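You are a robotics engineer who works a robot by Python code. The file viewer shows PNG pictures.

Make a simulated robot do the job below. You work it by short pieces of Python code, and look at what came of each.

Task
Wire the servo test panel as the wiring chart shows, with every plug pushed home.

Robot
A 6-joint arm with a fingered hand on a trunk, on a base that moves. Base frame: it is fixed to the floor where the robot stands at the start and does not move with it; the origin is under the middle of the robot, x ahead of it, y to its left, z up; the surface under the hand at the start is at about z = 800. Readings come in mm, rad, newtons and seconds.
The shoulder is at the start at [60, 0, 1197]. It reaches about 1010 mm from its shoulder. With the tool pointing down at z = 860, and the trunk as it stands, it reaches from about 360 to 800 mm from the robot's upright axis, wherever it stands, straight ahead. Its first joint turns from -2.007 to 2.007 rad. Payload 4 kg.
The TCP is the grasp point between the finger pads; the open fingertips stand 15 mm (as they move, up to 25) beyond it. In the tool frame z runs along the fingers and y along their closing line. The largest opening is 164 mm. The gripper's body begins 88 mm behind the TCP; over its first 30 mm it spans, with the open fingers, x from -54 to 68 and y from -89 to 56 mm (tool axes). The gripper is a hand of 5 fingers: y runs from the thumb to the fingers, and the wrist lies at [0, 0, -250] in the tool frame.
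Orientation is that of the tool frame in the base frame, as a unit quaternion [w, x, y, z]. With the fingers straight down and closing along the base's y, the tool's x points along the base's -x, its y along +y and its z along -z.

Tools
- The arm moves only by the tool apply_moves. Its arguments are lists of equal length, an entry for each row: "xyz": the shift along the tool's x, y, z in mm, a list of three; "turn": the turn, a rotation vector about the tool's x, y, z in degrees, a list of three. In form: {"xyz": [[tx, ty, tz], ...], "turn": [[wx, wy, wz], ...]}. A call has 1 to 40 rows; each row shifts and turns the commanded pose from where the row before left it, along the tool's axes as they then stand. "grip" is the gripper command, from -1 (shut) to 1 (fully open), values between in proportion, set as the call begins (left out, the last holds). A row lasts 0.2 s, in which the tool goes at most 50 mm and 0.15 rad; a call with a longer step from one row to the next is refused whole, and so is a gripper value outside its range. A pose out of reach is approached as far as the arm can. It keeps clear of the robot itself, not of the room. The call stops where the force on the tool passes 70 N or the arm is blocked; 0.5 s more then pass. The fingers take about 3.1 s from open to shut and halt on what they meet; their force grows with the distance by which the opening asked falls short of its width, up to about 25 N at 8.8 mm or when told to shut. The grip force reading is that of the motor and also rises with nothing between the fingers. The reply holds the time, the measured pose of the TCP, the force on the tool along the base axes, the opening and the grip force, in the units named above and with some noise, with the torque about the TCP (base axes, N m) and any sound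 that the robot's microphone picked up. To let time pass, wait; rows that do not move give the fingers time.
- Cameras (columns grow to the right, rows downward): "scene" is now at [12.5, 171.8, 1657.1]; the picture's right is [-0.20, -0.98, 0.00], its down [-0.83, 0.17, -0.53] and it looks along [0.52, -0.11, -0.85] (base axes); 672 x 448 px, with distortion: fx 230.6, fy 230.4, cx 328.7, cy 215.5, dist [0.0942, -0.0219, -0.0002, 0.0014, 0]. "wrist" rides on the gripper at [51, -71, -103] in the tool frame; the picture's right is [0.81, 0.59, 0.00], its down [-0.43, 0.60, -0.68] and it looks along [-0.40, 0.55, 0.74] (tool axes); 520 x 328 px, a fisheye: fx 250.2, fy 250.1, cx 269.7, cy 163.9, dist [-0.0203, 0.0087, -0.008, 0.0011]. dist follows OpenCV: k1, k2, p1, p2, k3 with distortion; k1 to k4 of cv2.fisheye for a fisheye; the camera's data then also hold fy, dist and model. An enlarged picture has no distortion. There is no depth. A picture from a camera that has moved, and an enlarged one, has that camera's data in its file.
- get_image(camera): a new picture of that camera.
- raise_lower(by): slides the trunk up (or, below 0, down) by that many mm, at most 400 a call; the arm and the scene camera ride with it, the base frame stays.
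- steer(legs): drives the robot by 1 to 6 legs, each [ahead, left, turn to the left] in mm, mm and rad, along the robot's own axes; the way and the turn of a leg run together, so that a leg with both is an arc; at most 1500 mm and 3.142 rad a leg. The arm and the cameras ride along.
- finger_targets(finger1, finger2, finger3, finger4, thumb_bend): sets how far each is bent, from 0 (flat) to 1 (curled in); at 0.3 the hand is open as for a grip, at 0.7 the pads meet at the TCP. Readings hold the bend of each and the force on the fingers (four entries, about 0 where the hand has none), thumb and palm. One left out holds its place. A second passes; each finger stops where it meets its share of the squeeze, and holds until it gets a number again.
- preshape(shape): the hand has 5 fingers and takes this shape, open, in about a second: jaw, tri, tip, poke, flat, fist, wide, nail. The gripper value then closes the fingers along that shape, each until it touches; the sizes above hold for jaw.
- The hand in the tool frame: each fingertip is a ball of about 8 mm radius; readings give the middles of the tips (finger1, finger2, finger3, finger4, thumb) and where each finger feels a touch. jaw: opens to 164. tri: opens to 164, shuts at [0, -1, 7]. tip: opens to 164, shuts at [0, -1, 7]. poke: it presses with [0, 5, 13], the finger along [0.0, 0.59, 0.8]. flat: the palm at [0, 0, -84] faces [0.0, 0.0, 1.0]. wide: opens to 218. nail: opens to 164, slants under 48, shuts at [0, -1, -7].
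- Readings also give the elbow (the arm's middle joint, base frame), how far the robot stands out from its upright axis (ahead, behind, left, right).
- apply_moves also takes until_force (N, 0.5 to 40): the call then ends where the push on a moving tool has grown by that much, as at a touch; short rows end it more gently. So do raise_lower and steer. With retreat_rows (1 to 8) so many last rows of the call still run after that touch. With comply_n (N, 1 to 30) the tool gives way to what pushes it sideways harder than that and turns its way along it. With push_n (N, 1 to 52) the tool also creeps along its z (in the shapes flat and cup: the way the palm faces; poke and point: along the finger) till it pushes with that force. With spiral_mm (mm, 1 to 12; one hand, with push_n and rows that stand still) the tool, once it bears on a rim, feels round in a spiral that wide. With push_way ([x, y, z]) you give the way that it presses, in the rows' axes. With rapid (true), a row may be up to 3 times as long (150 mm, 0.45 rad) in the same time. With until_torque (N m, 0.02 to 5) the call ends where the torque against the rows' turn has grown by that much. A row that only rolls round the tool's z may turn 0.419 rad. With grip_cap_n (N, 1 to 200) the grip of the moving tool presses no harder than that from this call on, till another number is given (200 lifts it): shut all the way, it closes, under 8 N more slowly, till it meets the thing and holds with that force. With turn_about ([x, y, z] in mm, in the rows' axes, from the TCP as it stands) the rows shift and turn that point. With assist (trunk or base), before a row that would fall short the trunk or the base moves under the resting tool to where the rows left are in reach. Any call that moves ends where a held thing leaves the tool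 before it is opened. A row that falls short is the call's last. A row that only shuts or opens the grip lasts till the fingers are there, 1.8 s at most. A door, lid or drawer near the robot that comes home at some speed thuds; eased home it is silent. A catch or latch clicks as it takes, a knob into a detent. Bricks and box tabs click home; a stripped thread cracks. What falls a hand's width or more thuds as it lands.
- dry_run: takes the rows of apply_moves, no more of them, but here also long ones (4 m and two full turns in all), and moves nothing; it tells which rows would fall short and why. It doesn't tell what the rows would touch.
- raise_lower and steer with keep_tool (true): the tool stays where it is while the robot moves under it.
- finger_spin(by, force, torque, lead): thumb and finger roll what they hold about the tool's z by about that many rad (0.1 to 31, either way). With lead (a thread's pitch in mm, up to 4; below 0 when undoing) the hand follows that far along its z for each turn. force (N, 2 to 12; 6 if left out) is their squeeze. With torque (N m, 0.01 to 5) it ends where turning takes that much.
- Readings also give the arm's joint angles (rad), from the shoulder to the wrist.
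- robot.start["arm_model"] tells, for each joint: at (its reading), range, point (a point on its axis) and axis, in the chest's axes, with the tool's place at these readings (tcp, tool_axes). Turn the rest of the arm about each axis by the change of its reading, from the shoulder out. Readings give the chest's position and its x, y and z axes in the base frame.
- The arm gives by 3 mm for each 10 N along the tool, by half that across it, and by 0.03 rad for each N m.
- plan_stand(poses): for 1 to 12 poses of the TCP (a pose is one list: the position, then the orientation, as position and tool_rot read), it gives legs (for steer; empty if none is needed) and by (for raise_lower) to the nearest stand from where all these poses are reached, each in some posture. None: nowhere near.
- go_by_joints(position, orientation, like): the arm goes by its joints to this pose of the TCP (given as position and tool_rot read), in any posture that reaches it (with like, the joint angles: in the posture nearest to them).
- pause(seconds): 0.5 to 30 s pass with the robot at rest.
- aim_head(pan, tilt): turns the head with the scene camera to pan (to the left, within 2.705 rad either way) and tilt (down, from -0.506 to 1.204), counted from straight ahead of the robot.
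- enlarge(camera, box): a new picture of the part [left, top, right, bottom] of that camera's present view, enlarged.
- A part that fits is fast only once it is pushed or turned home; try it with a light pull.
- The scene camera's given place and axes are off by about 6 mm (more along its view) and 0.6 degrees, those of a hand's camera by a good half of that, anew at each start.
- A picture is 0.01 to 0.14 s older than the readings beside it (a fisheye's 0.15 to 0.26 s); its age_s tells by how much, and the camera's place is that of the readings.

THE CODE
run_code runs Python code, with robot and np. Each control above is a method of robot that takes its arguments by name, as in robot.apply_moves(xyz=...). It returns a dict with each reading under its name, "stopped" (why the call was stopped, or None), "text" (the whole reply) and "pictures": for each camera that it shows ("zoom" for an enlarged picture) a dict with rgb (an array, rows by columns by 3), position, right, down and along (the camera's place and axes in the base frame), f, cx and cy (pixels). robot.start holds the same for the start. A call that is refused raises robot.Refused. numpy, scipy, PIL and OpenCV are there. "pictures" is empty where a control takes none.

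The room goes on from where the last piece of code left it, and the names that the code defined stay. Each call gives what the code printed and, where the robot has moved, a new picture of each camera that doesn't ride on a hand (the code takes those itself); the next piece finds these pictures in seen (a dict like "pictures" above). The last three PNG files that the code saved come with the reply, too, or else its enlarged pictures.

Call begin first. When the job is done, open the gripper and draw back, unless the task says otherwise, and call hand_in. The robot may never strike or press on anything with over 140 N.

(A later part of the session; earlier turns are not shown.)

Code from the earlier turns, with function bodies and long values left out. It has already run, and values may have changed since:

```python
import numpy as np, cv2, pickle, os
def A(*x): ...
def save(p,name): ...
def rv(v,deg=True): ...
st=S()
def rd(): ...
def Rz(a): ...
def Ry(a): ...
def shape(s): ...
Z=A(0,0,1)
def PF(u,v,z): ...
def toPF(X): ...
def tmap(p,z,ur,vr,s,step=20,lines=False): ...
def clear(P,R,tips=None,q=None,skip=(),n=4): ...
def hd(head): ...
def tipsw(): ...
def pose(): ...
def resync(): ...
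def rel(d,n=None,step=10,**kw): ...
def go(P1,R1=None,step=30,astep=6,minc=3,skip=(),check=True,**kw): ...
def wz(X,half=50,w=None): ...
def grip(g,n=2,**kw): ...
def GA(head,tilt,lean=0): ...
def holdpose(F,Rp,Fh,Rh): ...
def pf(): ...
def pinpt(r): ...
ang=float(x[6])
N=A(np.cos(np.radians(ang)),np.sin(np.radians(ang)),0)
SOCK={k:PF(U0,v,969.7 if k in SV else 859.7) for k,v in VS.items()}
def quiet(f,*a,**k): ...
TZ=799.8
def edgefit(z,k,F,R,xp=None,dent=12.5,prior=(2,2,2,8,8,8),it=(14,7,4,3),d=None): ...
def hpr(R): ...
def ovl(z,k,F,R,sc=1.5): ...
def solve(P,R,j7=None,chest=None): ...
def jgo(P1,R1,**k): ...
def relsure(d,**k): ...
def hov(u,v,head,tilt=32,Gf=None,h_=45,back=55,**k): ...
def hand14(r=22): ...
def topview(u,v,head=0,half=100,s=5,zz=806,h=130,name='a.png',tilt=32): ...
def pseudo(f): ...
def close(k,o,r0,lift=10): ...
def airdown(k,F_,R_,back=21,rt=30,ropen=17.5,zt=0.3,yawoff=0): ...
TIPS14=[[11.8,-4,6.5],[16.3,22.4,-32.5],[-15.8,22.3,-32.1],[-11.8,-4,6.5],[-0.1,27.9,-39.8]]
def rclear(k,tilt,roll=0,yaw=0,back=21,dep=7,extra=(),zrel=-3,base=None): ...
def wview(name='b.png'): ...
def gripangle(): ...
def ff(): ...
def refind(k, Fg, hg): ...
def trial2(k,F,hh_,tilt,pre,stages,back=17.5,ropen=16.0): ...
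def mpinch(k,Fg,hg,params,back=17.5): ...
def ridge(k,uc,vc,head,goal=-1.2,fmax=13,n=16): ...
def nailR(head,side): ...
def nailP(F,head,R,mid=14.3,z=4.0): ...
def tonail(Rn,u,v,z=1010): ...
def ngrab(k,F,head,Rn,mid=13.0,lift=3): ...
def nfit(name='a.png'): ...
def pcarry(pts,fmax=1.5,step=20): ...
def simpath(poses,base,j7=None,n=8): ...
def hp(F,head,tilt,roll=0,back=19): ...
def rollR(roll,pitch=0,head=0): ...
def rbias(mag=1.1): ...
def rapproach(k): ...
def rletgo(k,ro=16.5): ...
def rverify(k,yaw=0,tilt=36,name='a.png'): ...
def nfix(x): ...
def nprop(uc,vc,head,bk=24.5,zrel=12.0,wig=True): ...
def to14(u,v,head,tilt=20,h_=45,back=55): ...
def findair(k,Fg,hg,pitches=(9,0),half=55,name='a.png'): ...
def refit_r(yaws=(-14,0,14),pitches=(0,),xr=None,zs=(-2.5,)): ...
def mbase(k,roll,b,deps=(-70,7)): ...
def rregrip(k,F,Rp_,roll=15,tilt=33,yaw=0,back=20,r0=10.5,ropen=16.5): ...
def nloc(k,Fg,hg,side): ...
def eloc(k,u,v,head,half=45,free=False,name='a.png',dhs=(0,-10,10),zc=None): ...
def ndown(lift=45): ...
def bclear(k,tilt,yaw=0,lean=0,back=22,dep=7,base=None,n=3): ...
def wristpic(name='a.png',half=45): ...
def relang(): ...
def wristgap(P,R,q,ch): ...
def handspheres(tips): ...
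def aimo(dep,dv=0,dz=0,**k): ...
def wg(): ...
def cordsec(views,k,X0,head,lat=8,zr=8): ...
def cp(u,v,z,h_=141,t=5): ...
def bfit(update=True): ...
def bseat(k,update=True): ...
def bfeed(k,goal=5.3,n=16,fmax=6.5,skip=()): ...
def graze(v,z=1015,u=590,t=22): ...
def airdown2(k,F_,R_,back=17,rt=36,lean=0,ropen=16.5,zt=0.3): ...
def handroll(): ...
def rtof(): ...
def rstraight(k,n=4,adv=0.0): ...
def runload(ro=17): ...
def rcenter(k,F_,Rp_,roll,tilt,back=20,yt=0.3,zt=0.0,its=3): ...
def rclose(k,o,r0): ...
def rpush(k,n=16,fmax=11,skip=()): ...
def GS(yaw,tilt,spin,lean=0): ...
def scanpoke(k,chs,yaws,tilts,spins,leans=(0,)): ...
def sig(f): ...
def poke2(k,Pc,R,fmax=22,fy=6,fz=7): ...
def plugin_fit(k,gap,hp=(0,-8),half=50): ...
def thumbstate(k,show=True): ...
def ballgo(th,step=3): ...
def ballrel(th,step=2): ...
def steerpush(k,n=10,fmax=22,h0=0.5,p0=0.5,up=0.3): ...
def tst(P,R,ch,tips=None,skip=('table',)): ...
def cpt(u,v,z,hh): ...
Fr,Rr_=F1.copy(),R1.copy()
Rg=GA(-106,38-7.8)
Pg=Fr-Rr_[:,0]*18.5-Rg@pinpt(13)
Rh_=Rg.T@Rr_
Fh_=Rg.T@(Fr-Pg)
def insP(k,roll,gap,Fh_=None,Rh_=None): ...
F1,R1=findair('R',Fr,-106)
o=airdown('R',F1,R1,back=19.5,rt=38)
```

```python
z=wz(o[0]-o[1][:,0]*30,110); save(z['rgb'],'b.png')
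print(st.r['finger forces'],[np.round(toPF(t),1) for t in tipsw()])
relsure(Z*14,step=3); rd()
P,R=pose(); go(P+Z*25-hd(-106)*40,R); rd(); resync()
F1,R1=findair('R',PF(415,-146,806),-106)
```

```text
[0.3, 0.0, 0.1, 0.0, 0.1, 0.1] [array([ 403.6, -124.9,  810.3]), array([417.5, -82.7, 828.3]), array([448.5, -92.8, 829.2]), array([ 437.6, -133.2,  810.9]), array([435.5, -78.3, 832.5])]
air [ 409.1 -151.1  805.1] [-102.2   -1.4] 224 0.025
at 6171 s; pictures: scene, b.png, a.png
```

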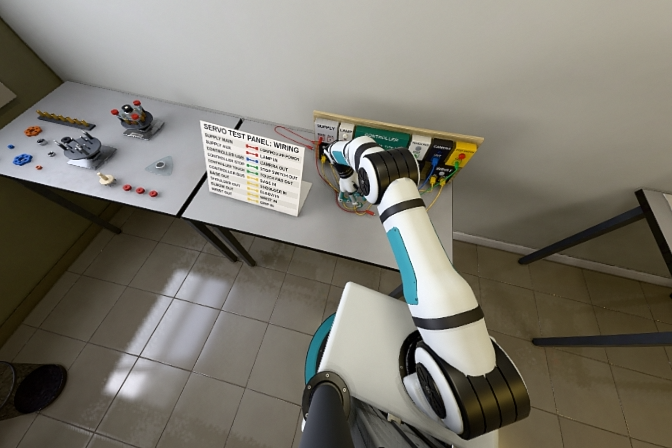

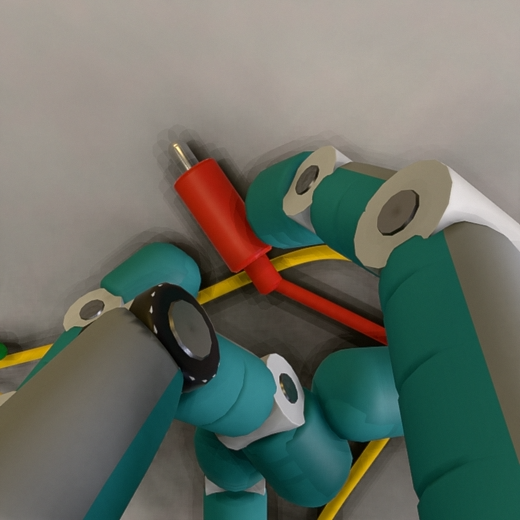

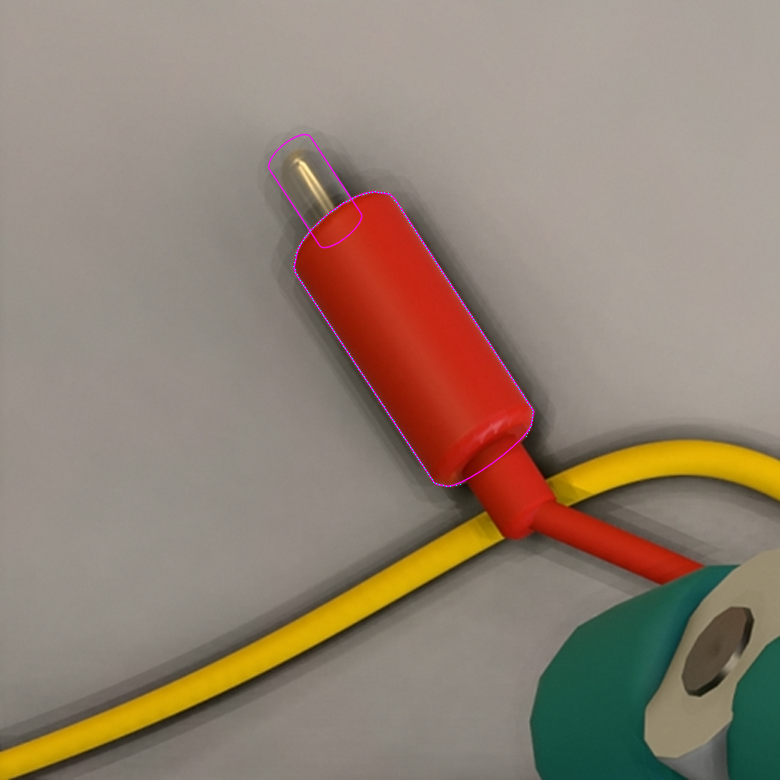

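```python
Fr=F1.copy()
P,R=pose(); go(P+Z*110,R)
z=topview(400,-60,0,140,4,803,170,'a.png',20)
save(tmap(z,803,(290,560),(-190,110),4,20,True),'a.png'); wview()
```

```text
at 6180 s; pictures: scene, a.png, b.png
```

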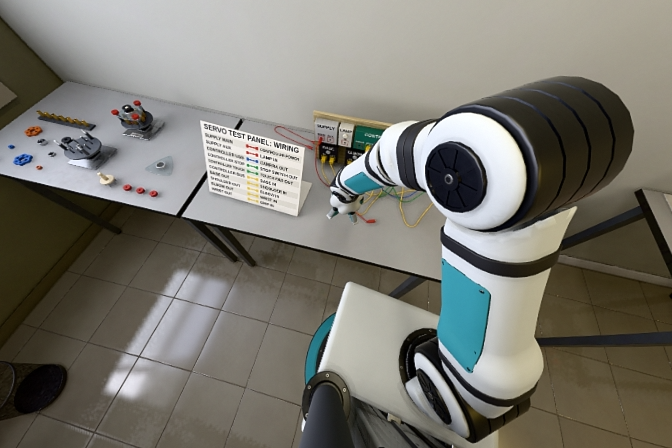

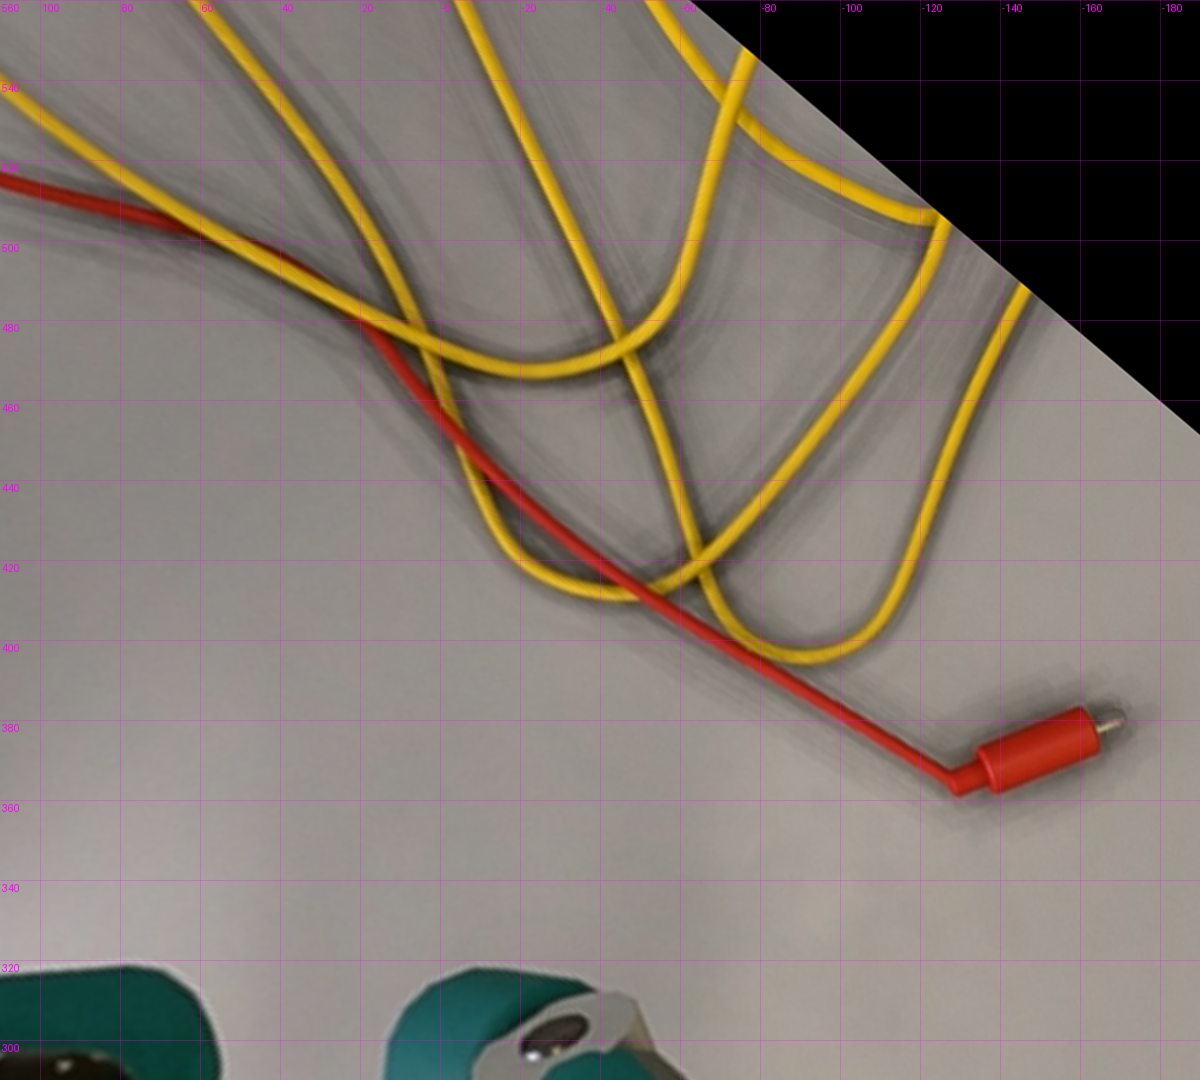

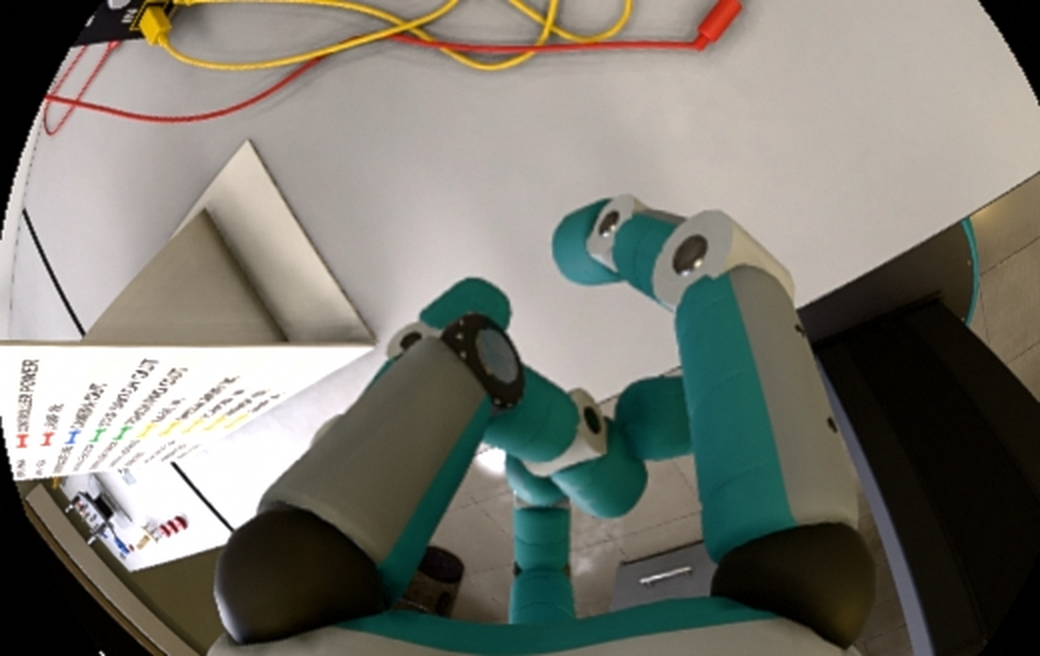

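```python
Fg=PF(377,-163,806.3); hg=-70
Rn=nailR(hg,1)
jgo(nailP(Fg,hg,Rn)+Z*120,Rn); shape('nail'); grip(-0.72); rd(); resync()
F,h,n=nloc('R',Fg,hg,1)
Rn=nailR(h,1)
ok=ngrab('R',F,h,Rn,mid=11.5)
print(ok); nfit()
```

```text
nloc [ 375.3 -161.4  806.3] [-68.3  -0.3] 267 0.018
nail None [np.float64(8.3), np.float64(7.9), np.float64(7.1), np.float64(9.2), np.float64(8.3)] 13.1 [0.1, 2.2, 1.9, 0.0, 3.8, 0.0] [None, [7.7, 3.9, -7.0], [-7.9, 5.0, -7.3], None, [0.4, -8.1, -6.5]]
True
nfit [-11.4  -1.6  -6.1] [-67.8  -0.6] 91 0.03
at 6200 s; pictures: scene, b.png, a.png
```

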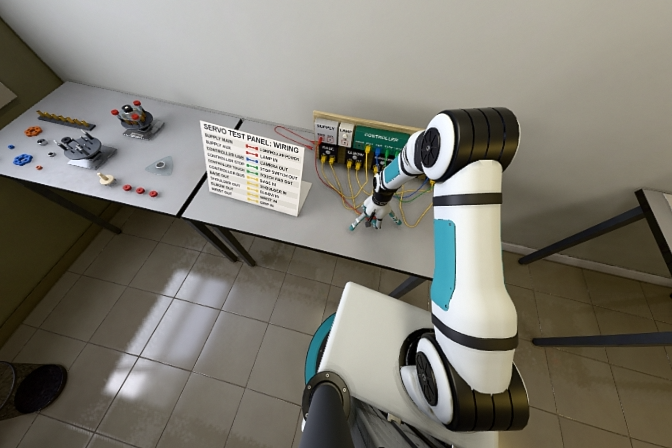

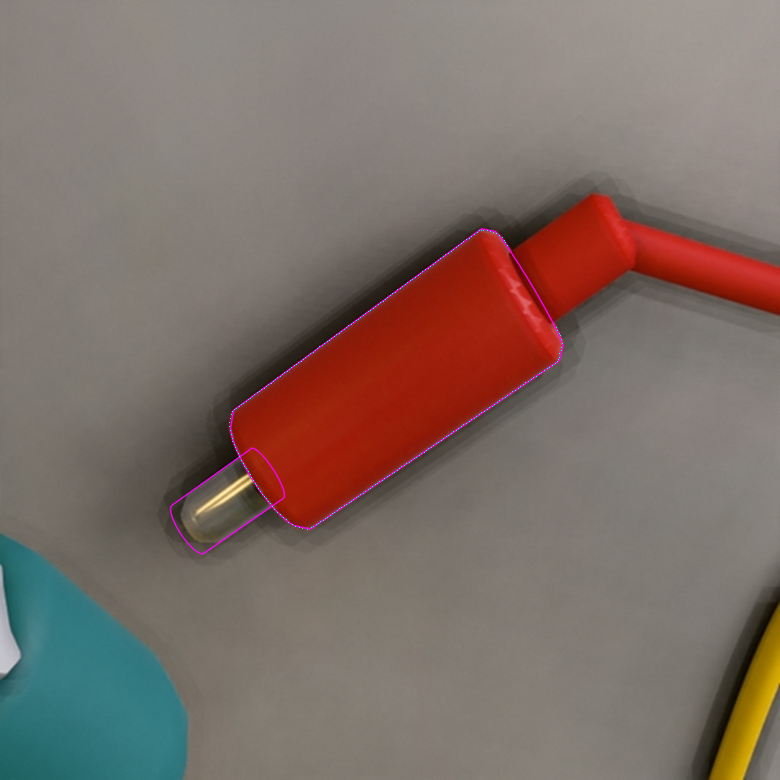

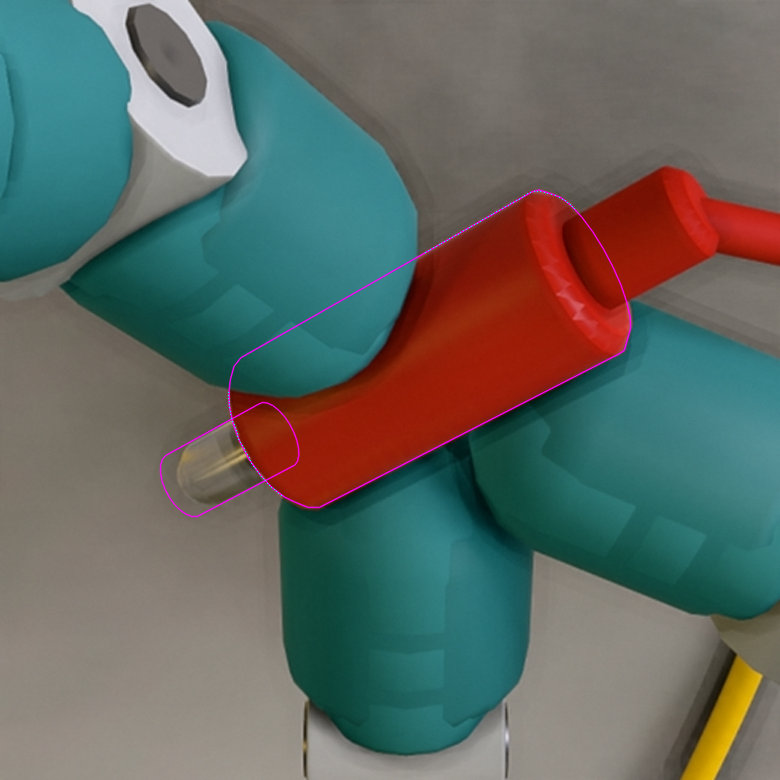

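```python
st.Rh=nailR(h,1).T@Rz(ang+h)
ok=pcarry([(380,-150,880,-70),(430,-70,930,-100),(450,-30,930,-113),(440,-70,880,-113)])
F0=nprop(425,-118.8,-113,bk=19)
rel(Z*25,step=20); hand14(17)
hov(*toPF(F0)[:2],-110,tilt=30)
F1,R1=findair('R',F0-Z*5,-110)
```

```text
(380, -150, 880, -70)  [ 0.2 -0.  -0.2] [2.2, 1.8, 4.0] [ 0.5 -0.1]
(430, -70, 930, -100)  [ 0.1  0.  -0. ] [2.2, 2.2, 4.3] [0.8 0.6]
(450, -30, 930, -113)  [-0.2  0.1 -0.1] [2.3, 2.2, 4.5] [0.8 0.9]
(440, -70, 880, -113)  [ 0.1  0.3 -0.2] [2.4, 1.9, 4.2] [0.7 0.8]
None [ 417.8 -136.3  812. ] [0.1, -2.08, 4.8] [3.5, 1.9, 2.4, 0.6, 4.4, 0.0]
air [ 416.3 -139.6  803.9] [-106.9    8.5] 214 0.028
at 6232 s; pictures: scene, a.png
```

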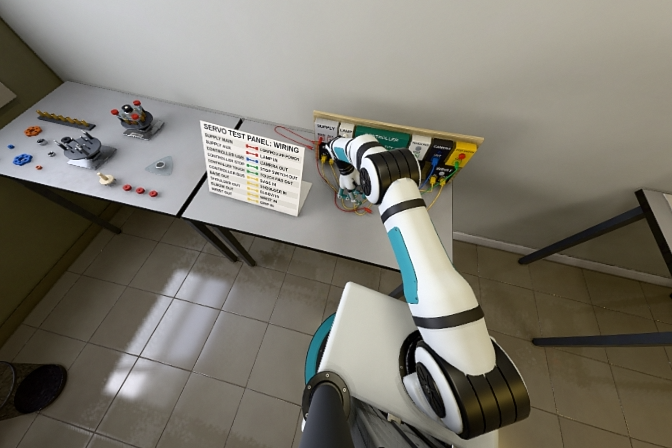

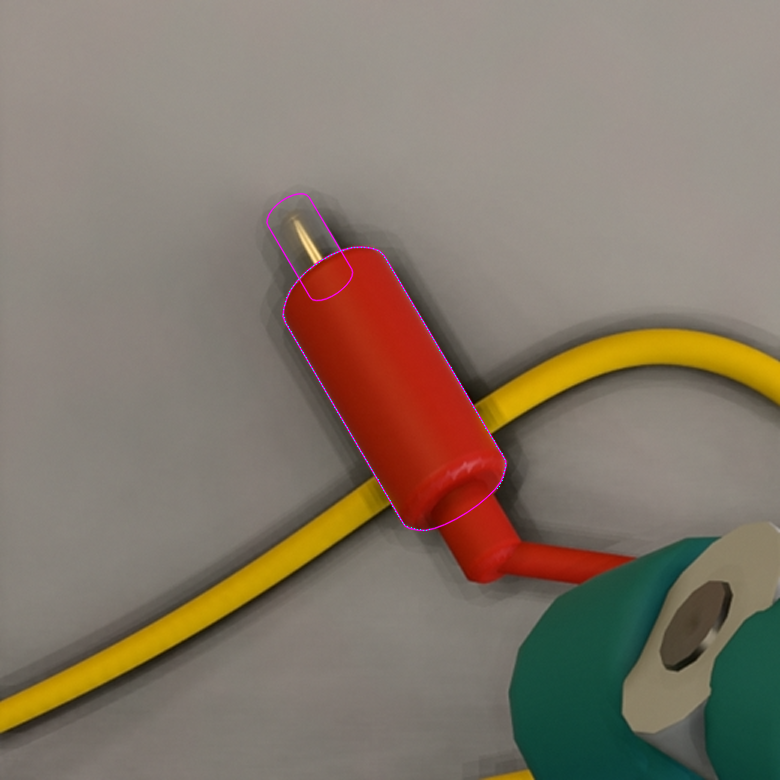

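```python
o=airdown('R',F1,R1,back=16,rt=38)
print([np.round(toPF(t),1) for t in tipsw()][::3])
```

```text
pre [ 18.   -0.3 -11.4] [-104.5  -22.7] 168 (0.1, 0.1)
pre [19.8 -1.4 -3.2] [-97.3  -2.9] 207 (0.5, 0.0)
at [20.7 -2.  -1.1] [-91.5   6.6] 245 (0.6, 0.6) [-0.49, -0.14, 0.92]
[array([ 402.8, -122.7,  810.8]), array([ 437.4, -132. ,  810.6])]
at 6239 s; pictures: scene, a.png
```

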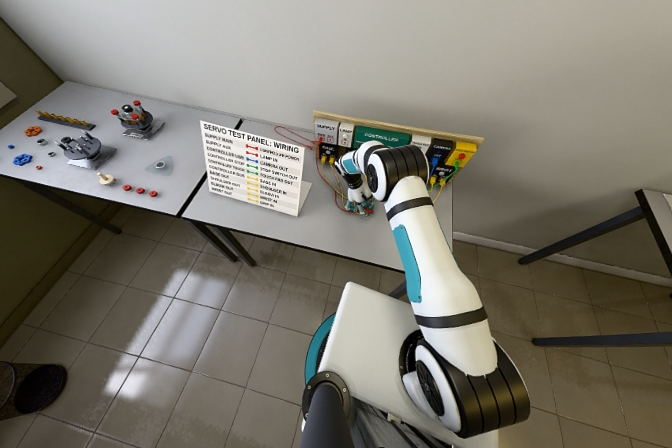

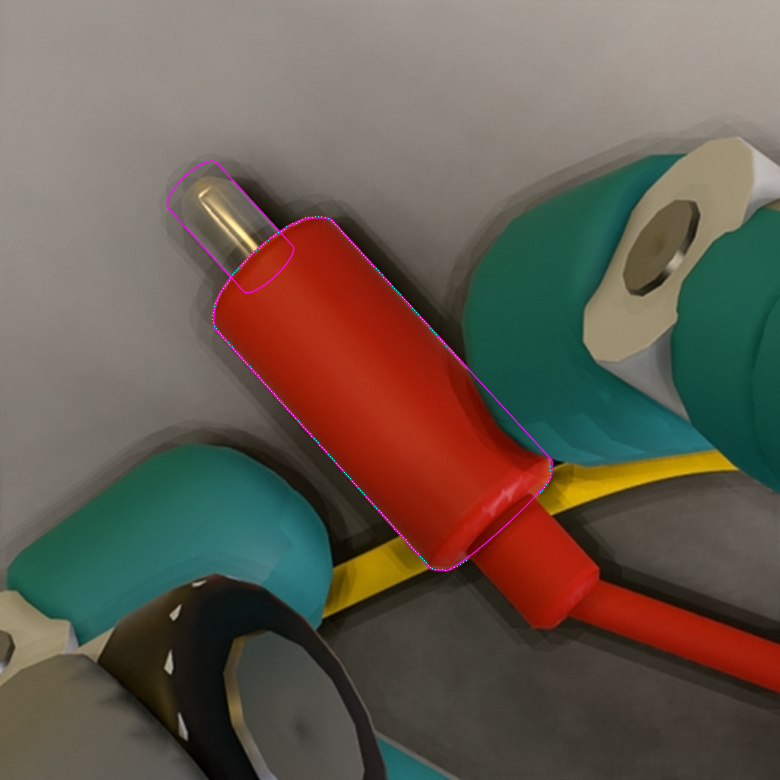

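```python
F_,R_=o
P,R=pose(); G=P+R@pinpt(13.0)
G2=G+R_@A([0.5,-1.6,-0.6]); R2=Rz(10)@R
quiet(go,G2-R2@pinpt(13.0),R2,step=2,astep=5,check=False)
z=wz(F_-R_[:,0]*14,55); Fa,Ra,inf=edgefit(z,'R',F_,R_,prior=(3,3,3,0.01,5,5)); P,R=pose()
d=Ra.T@(Fa-(P+R@pinpt(13.0))); print(d,hpr(Ra),inf['n'],pf())
if hpr(Ra)[1]>2 and d[2]>-2:
    print(close('R',(Fa,Ra),10.2)); print(handroll(), gripangle(), pf())
else: save(ovl(z,'R',Fa,Ra),'a.png')
```

```text
[22.61 -0.6  -3.53] [-87.    -0.76  -1.52] 234 (2.1, 0.6)
at 6240 s; pictures: scene, a.png
```

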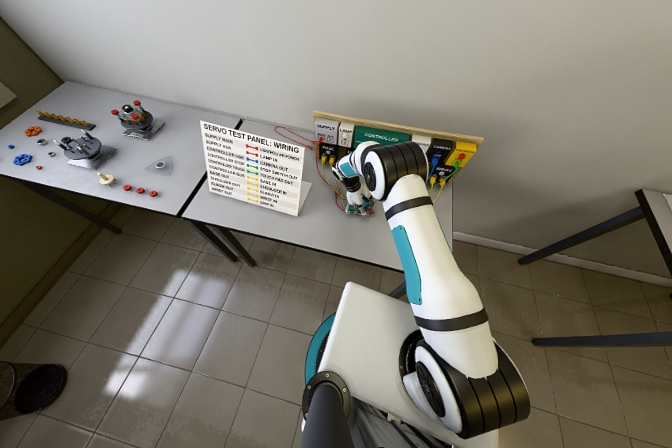

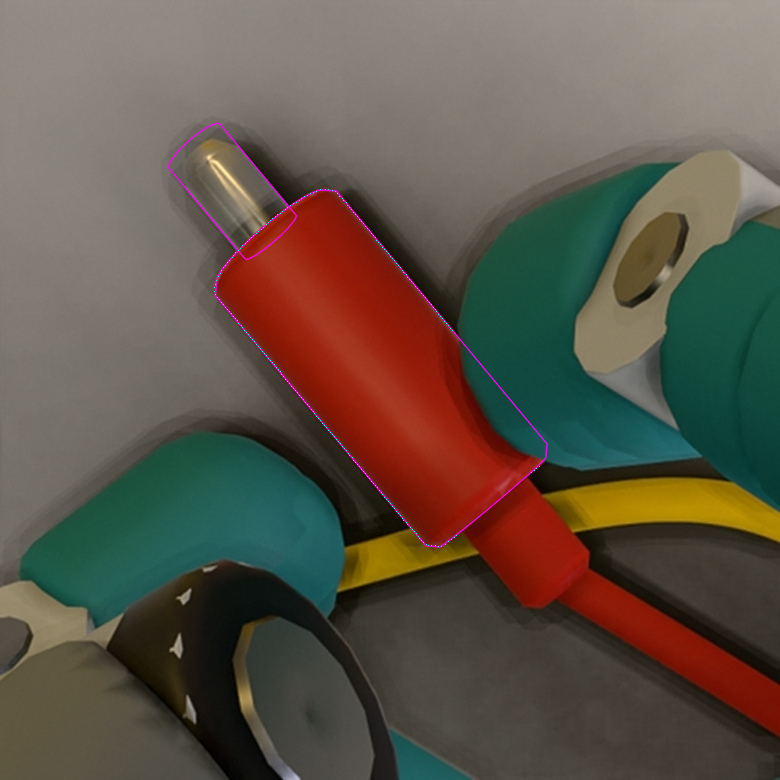

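```python
relsure(Z*14,step=3); rd()
P,R=pose(); go(P+Z*100,R); rd(); resync()
z=topview(420,-110,0,140,4,803,150,'a.png',20)
save(tmap(z,803,(330,520),(-240,10),5,20,True),'a.png'); wview()
```

```text
at 6249 s; pictures: scene, a.png, b.png
```

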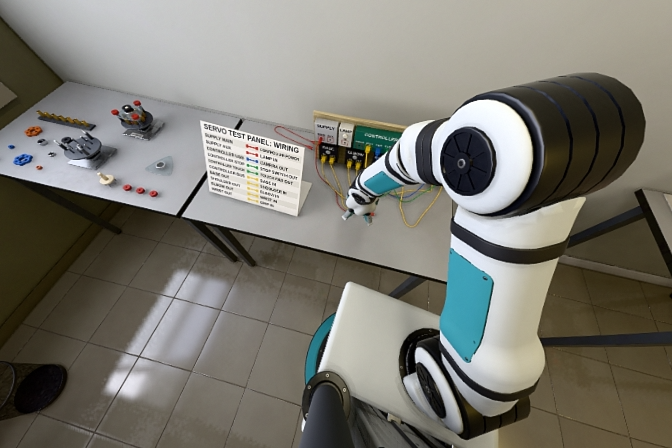

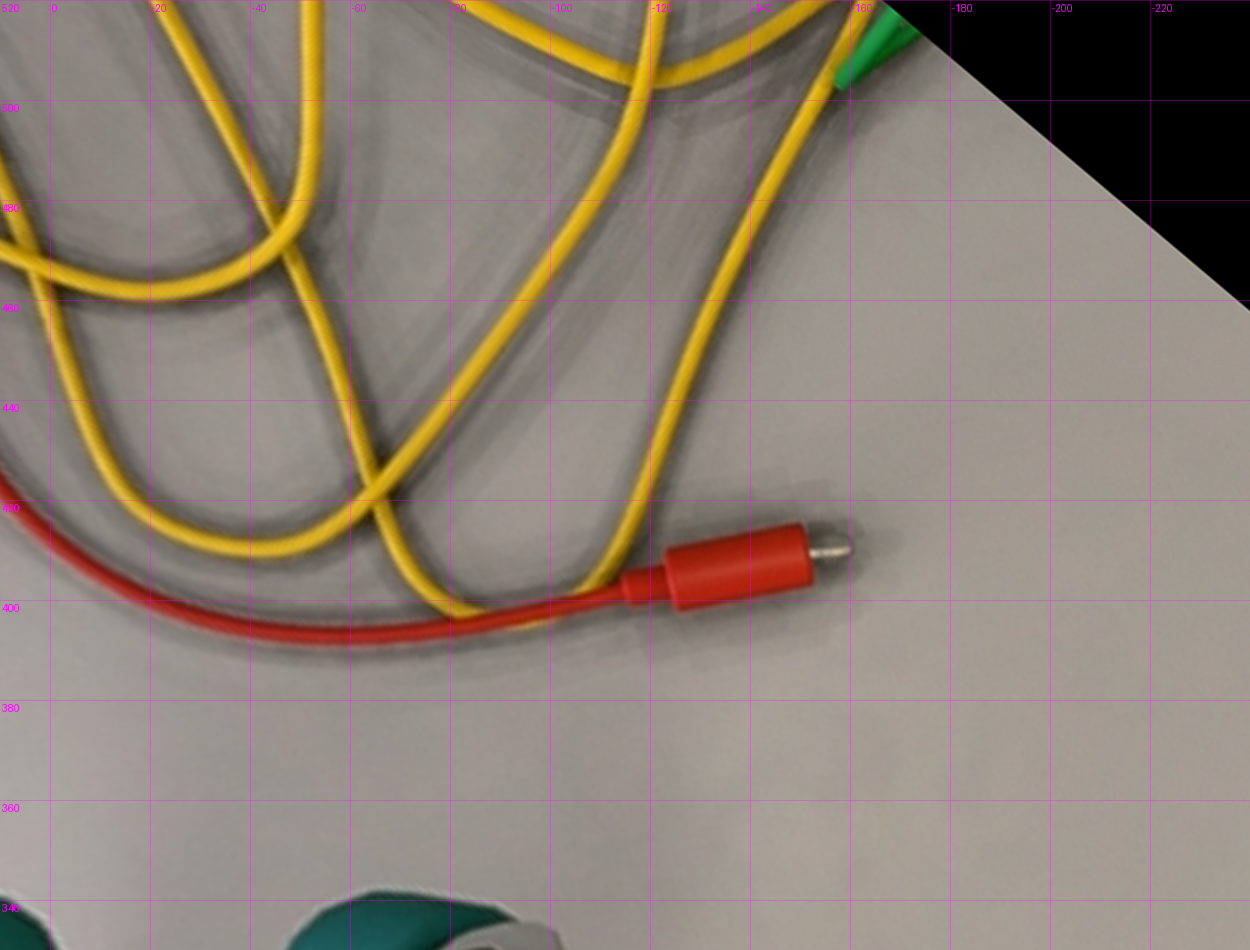

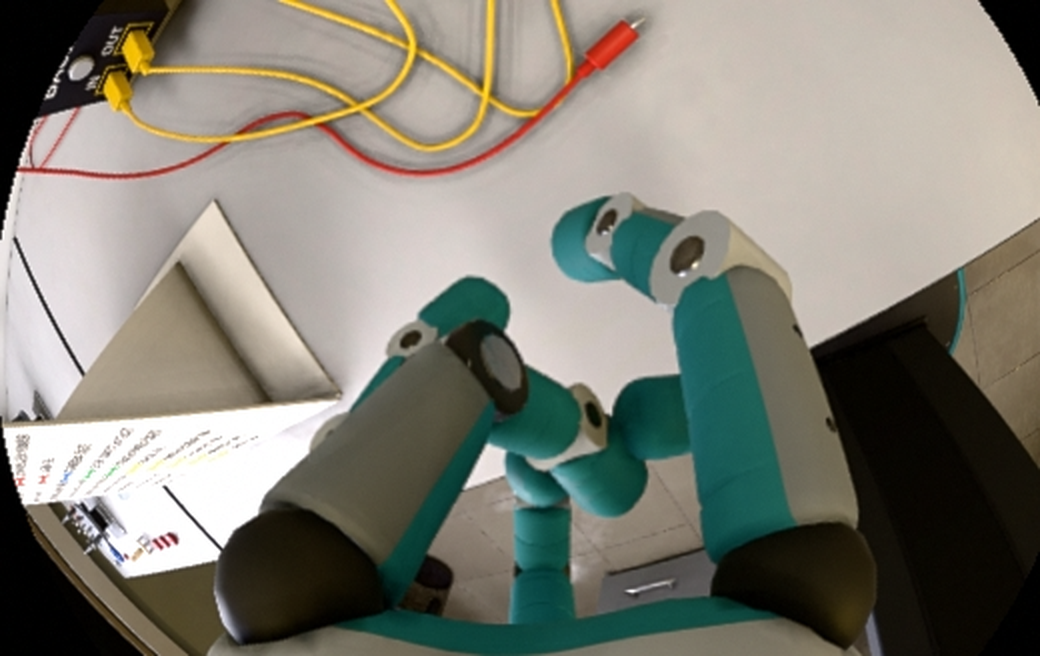

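```python
Fg=PF(409,-151,806.3); hg=-80
Rn=nailR(hg,1)
jgo(nailP(Fg,hg,Rn)+Z*120,Rn); shape('nail'); grip(-0.72); rd(); resync()
F,h,n=nloc('R',Fg,hg,1)
Rn=nailR(h,1)
ok=ngrab('R',F,h,Rn,mid=11.5,lift=2)
print(ok); nfit()
st.Rh=nailR(h,1).T@Rz(ang+h)
if ok:
    Ft=PF(418,-115.8,TZ+12)+hd(-110)*17.5
    u_,v_,_=toPF(Ft)
    pcarry([(u_+1,v_+3,826,-110)])
    wview()
```

```text
nloc [ 410.3 -151.3  806.3] [-78.9  -0.1] 258 0.02
nail None [np.float64(12.8), np.float64(9.6), np.float64(8.9), np.float64(11.3), np.float64(8.8)] 9.2 [0.0, 3.1, 4.1, 0.0, 6.9, 0.1] [None, [7.8, 5.1, -7.4], [-7.0, 5.1, -6.1], None, [0.3, -7.5, -7.1]]
True
nfit [-11.7  -1.4  -5. ] [-79.5  -0.5] 88 0.02
(np.float64(413.0146474918008), np.float64(-129.2446208637534), 826, -110)  [-0.1 -0.3  0.3] [3.2, 4.2, 6.8] [0.5 0.7]
at 6271 s; pictures: scene, a.png, b.png
```

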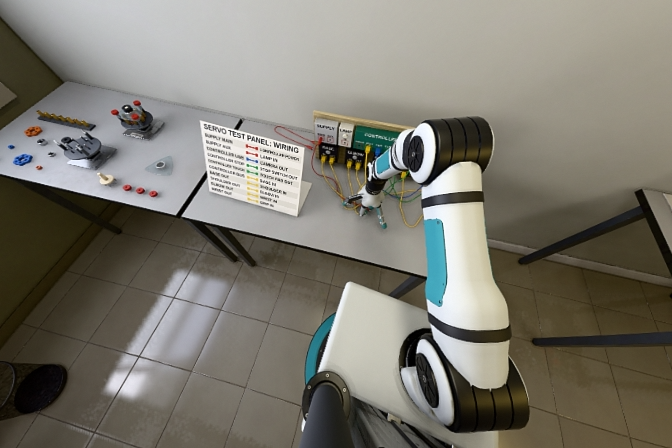

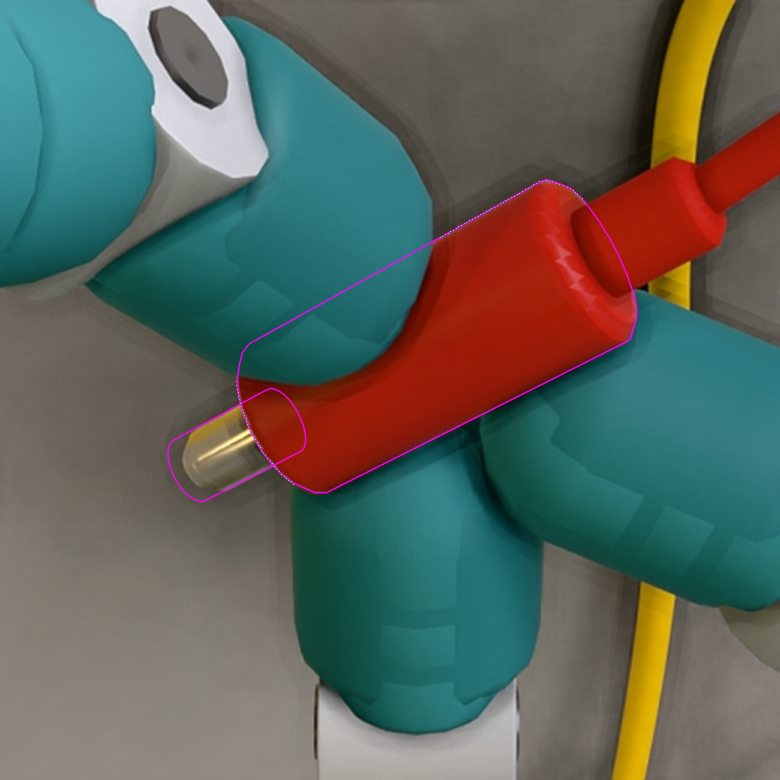

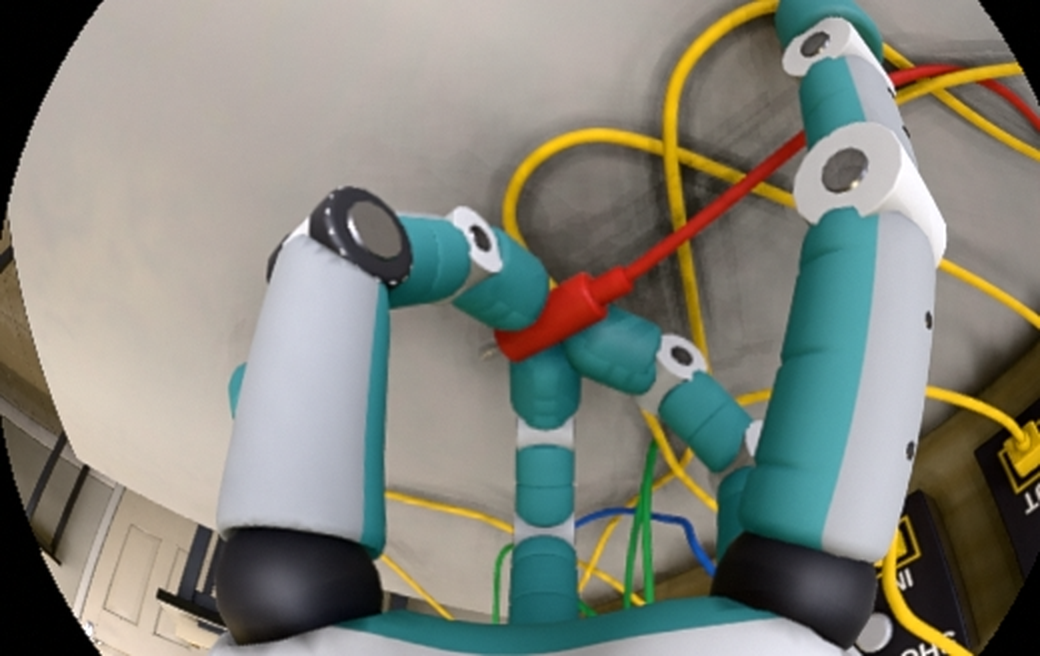

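```python
F0=nprop(418,-115.8,-110,bk=17.5,wig=False)
rel(Z*25,step=20); hand14(17)
hov(*toPF(F0)[:2],-110,tilt=27)
F1,R1=findair('R',F0-Z*5,-110,pitches=(11,0,-15)); wview()
```

```text
stopped in row 7: the force on the tool changed by as much as was asked; the commanded pose now lies on the row's line, as far along as the tool got [ 412.5 -132.   814.6] [0.34, -0.28, 1.62] [0.0, 3.1, 4.2, 0.1, 6.9, 0.1]
air [ 412.  -133.3  807.3] [-106.6    2.8] 222 0.035
at 6293 s; pictures: scene, a.png, b.png
```

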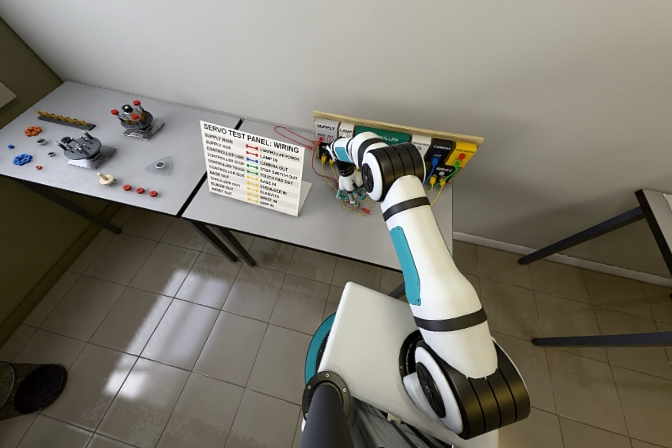

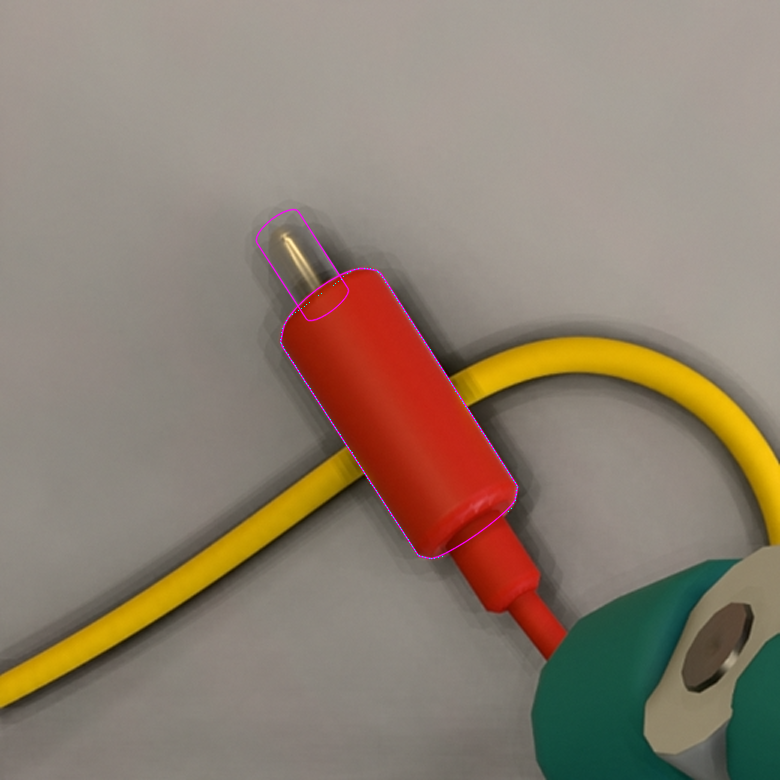

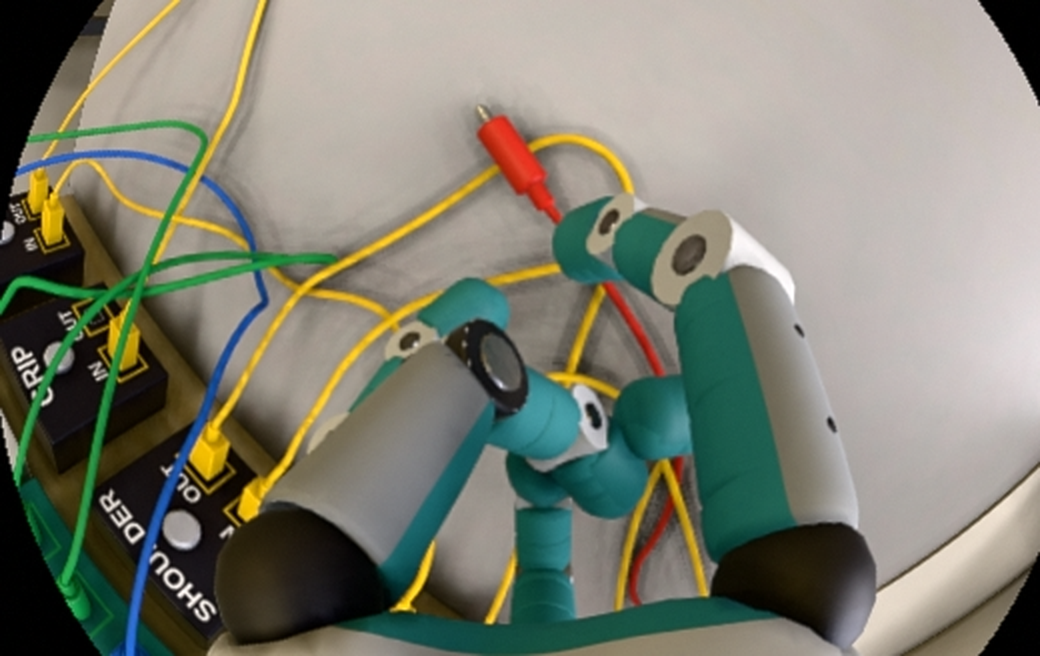

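```python
o=airdown2('R',F1,R1,back=23,rt=37,lean=-5,ropen=16.5,zt=0.0)
print([np.round(toPF(t),1) for t in tipsw()], st.r['finger forces'])
```

```text
pre [22.4  0.2 -5.6] [-106.1    5.5] 220 (0.0, 0.0) [0.14, 0.02, 0.65]
pre [22.9  0.2 -1.4] [-106.2    5.4] 220 (0.1, 1.1) [0.34, 0.0, 2.01]
pre [23.2  0.3 -1.1] [-106.2    5.2] 247 (0.0, 1.1) [-0.23, 0.18, 2.25]
[array([ 402.9, -105.7,  811.4]), array([416.4, -64.1, 828.9]), array([446.8, -73.9, 825.3]), array([ 435.2, -114.7,  809.4]), array([434. , -59.7, 830.5])] [0.0, 0.0, 0.1, 1.1, 0.1, 0.0]
at 6301 s; pictures: scene, a.png
```

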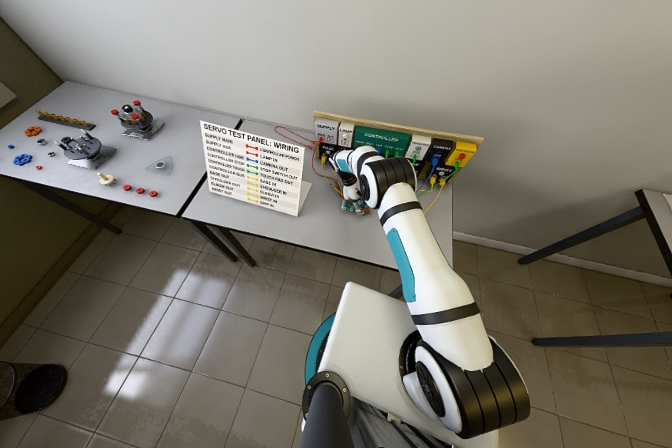

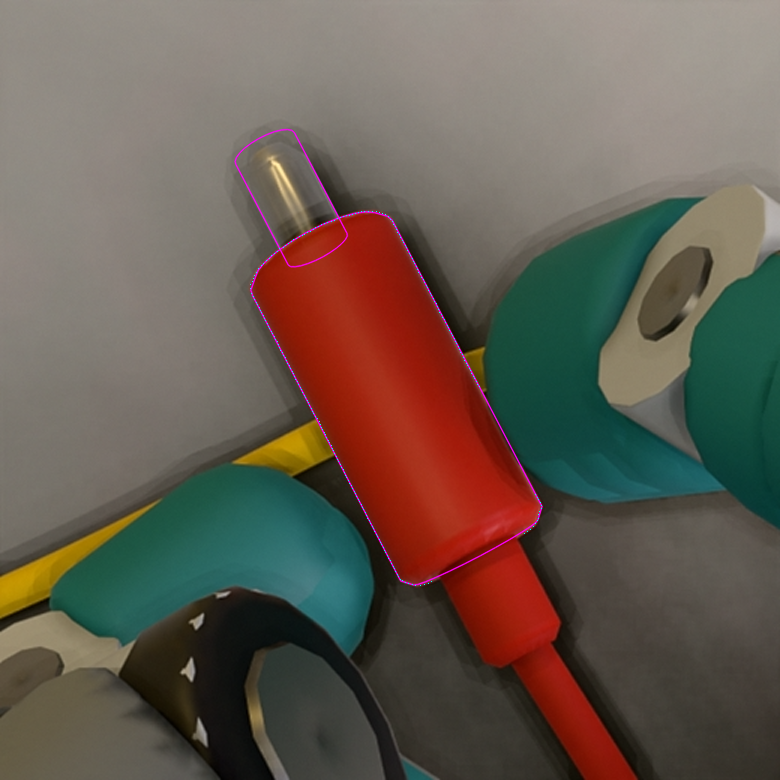

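```python
F_,R_=o
P,R=pose(); t4=tipsw()[3]; Q=rv(R_[:,0]*3.0)
quiet(go,t4+Q@(P-t4),Q@R,step=2,astep=2,check=False); rd()
z=wz(F_-R_[:,0]*14,55); Fa,Ra,inf=edgefit(z,'R',F_,R_,prior=(3,3,3,0.01,5,5)); P,R=pose()
d=Ra.T@(Fa-(P+R@pinpt(13.0))); print(d,hpr(Ra),inf['n'],pf(),[np.round(toPF(t),1) for t in tipsw()][::3])
if d[2]>-1.0 and d[0]<25:
    e=hpr(Ra); Ra=Rz(ang+e[0])@Ry(e[1])
    print(close('R',(Fa,Ra),10.2)); print(handroll(), gripangle(), pf())
else: save(ovl(z,'R',Fa,Ra),'a.png')
```

```text
[22.88 -0.7   0.15] [-106.79    5.85   -0.03] 230 (0.0, 0.0) [array([ 402.6, -105.7,  809.8]), array([ 432.2, -114.8,  809.5])]
closed (5.3, 5.9) 6.6 BAD FIT 43
 plug [ 410.4 -132.1  816.6] [-106.9    5.8] rel [24.2 -0.3  2.7] n 43 (5.2, 5.2) x 12.3 -11.8
True
-2.2 [-6.0, 6.0] (5.2, 5.2)
at 6305 s; pictures: scene, a.png
```

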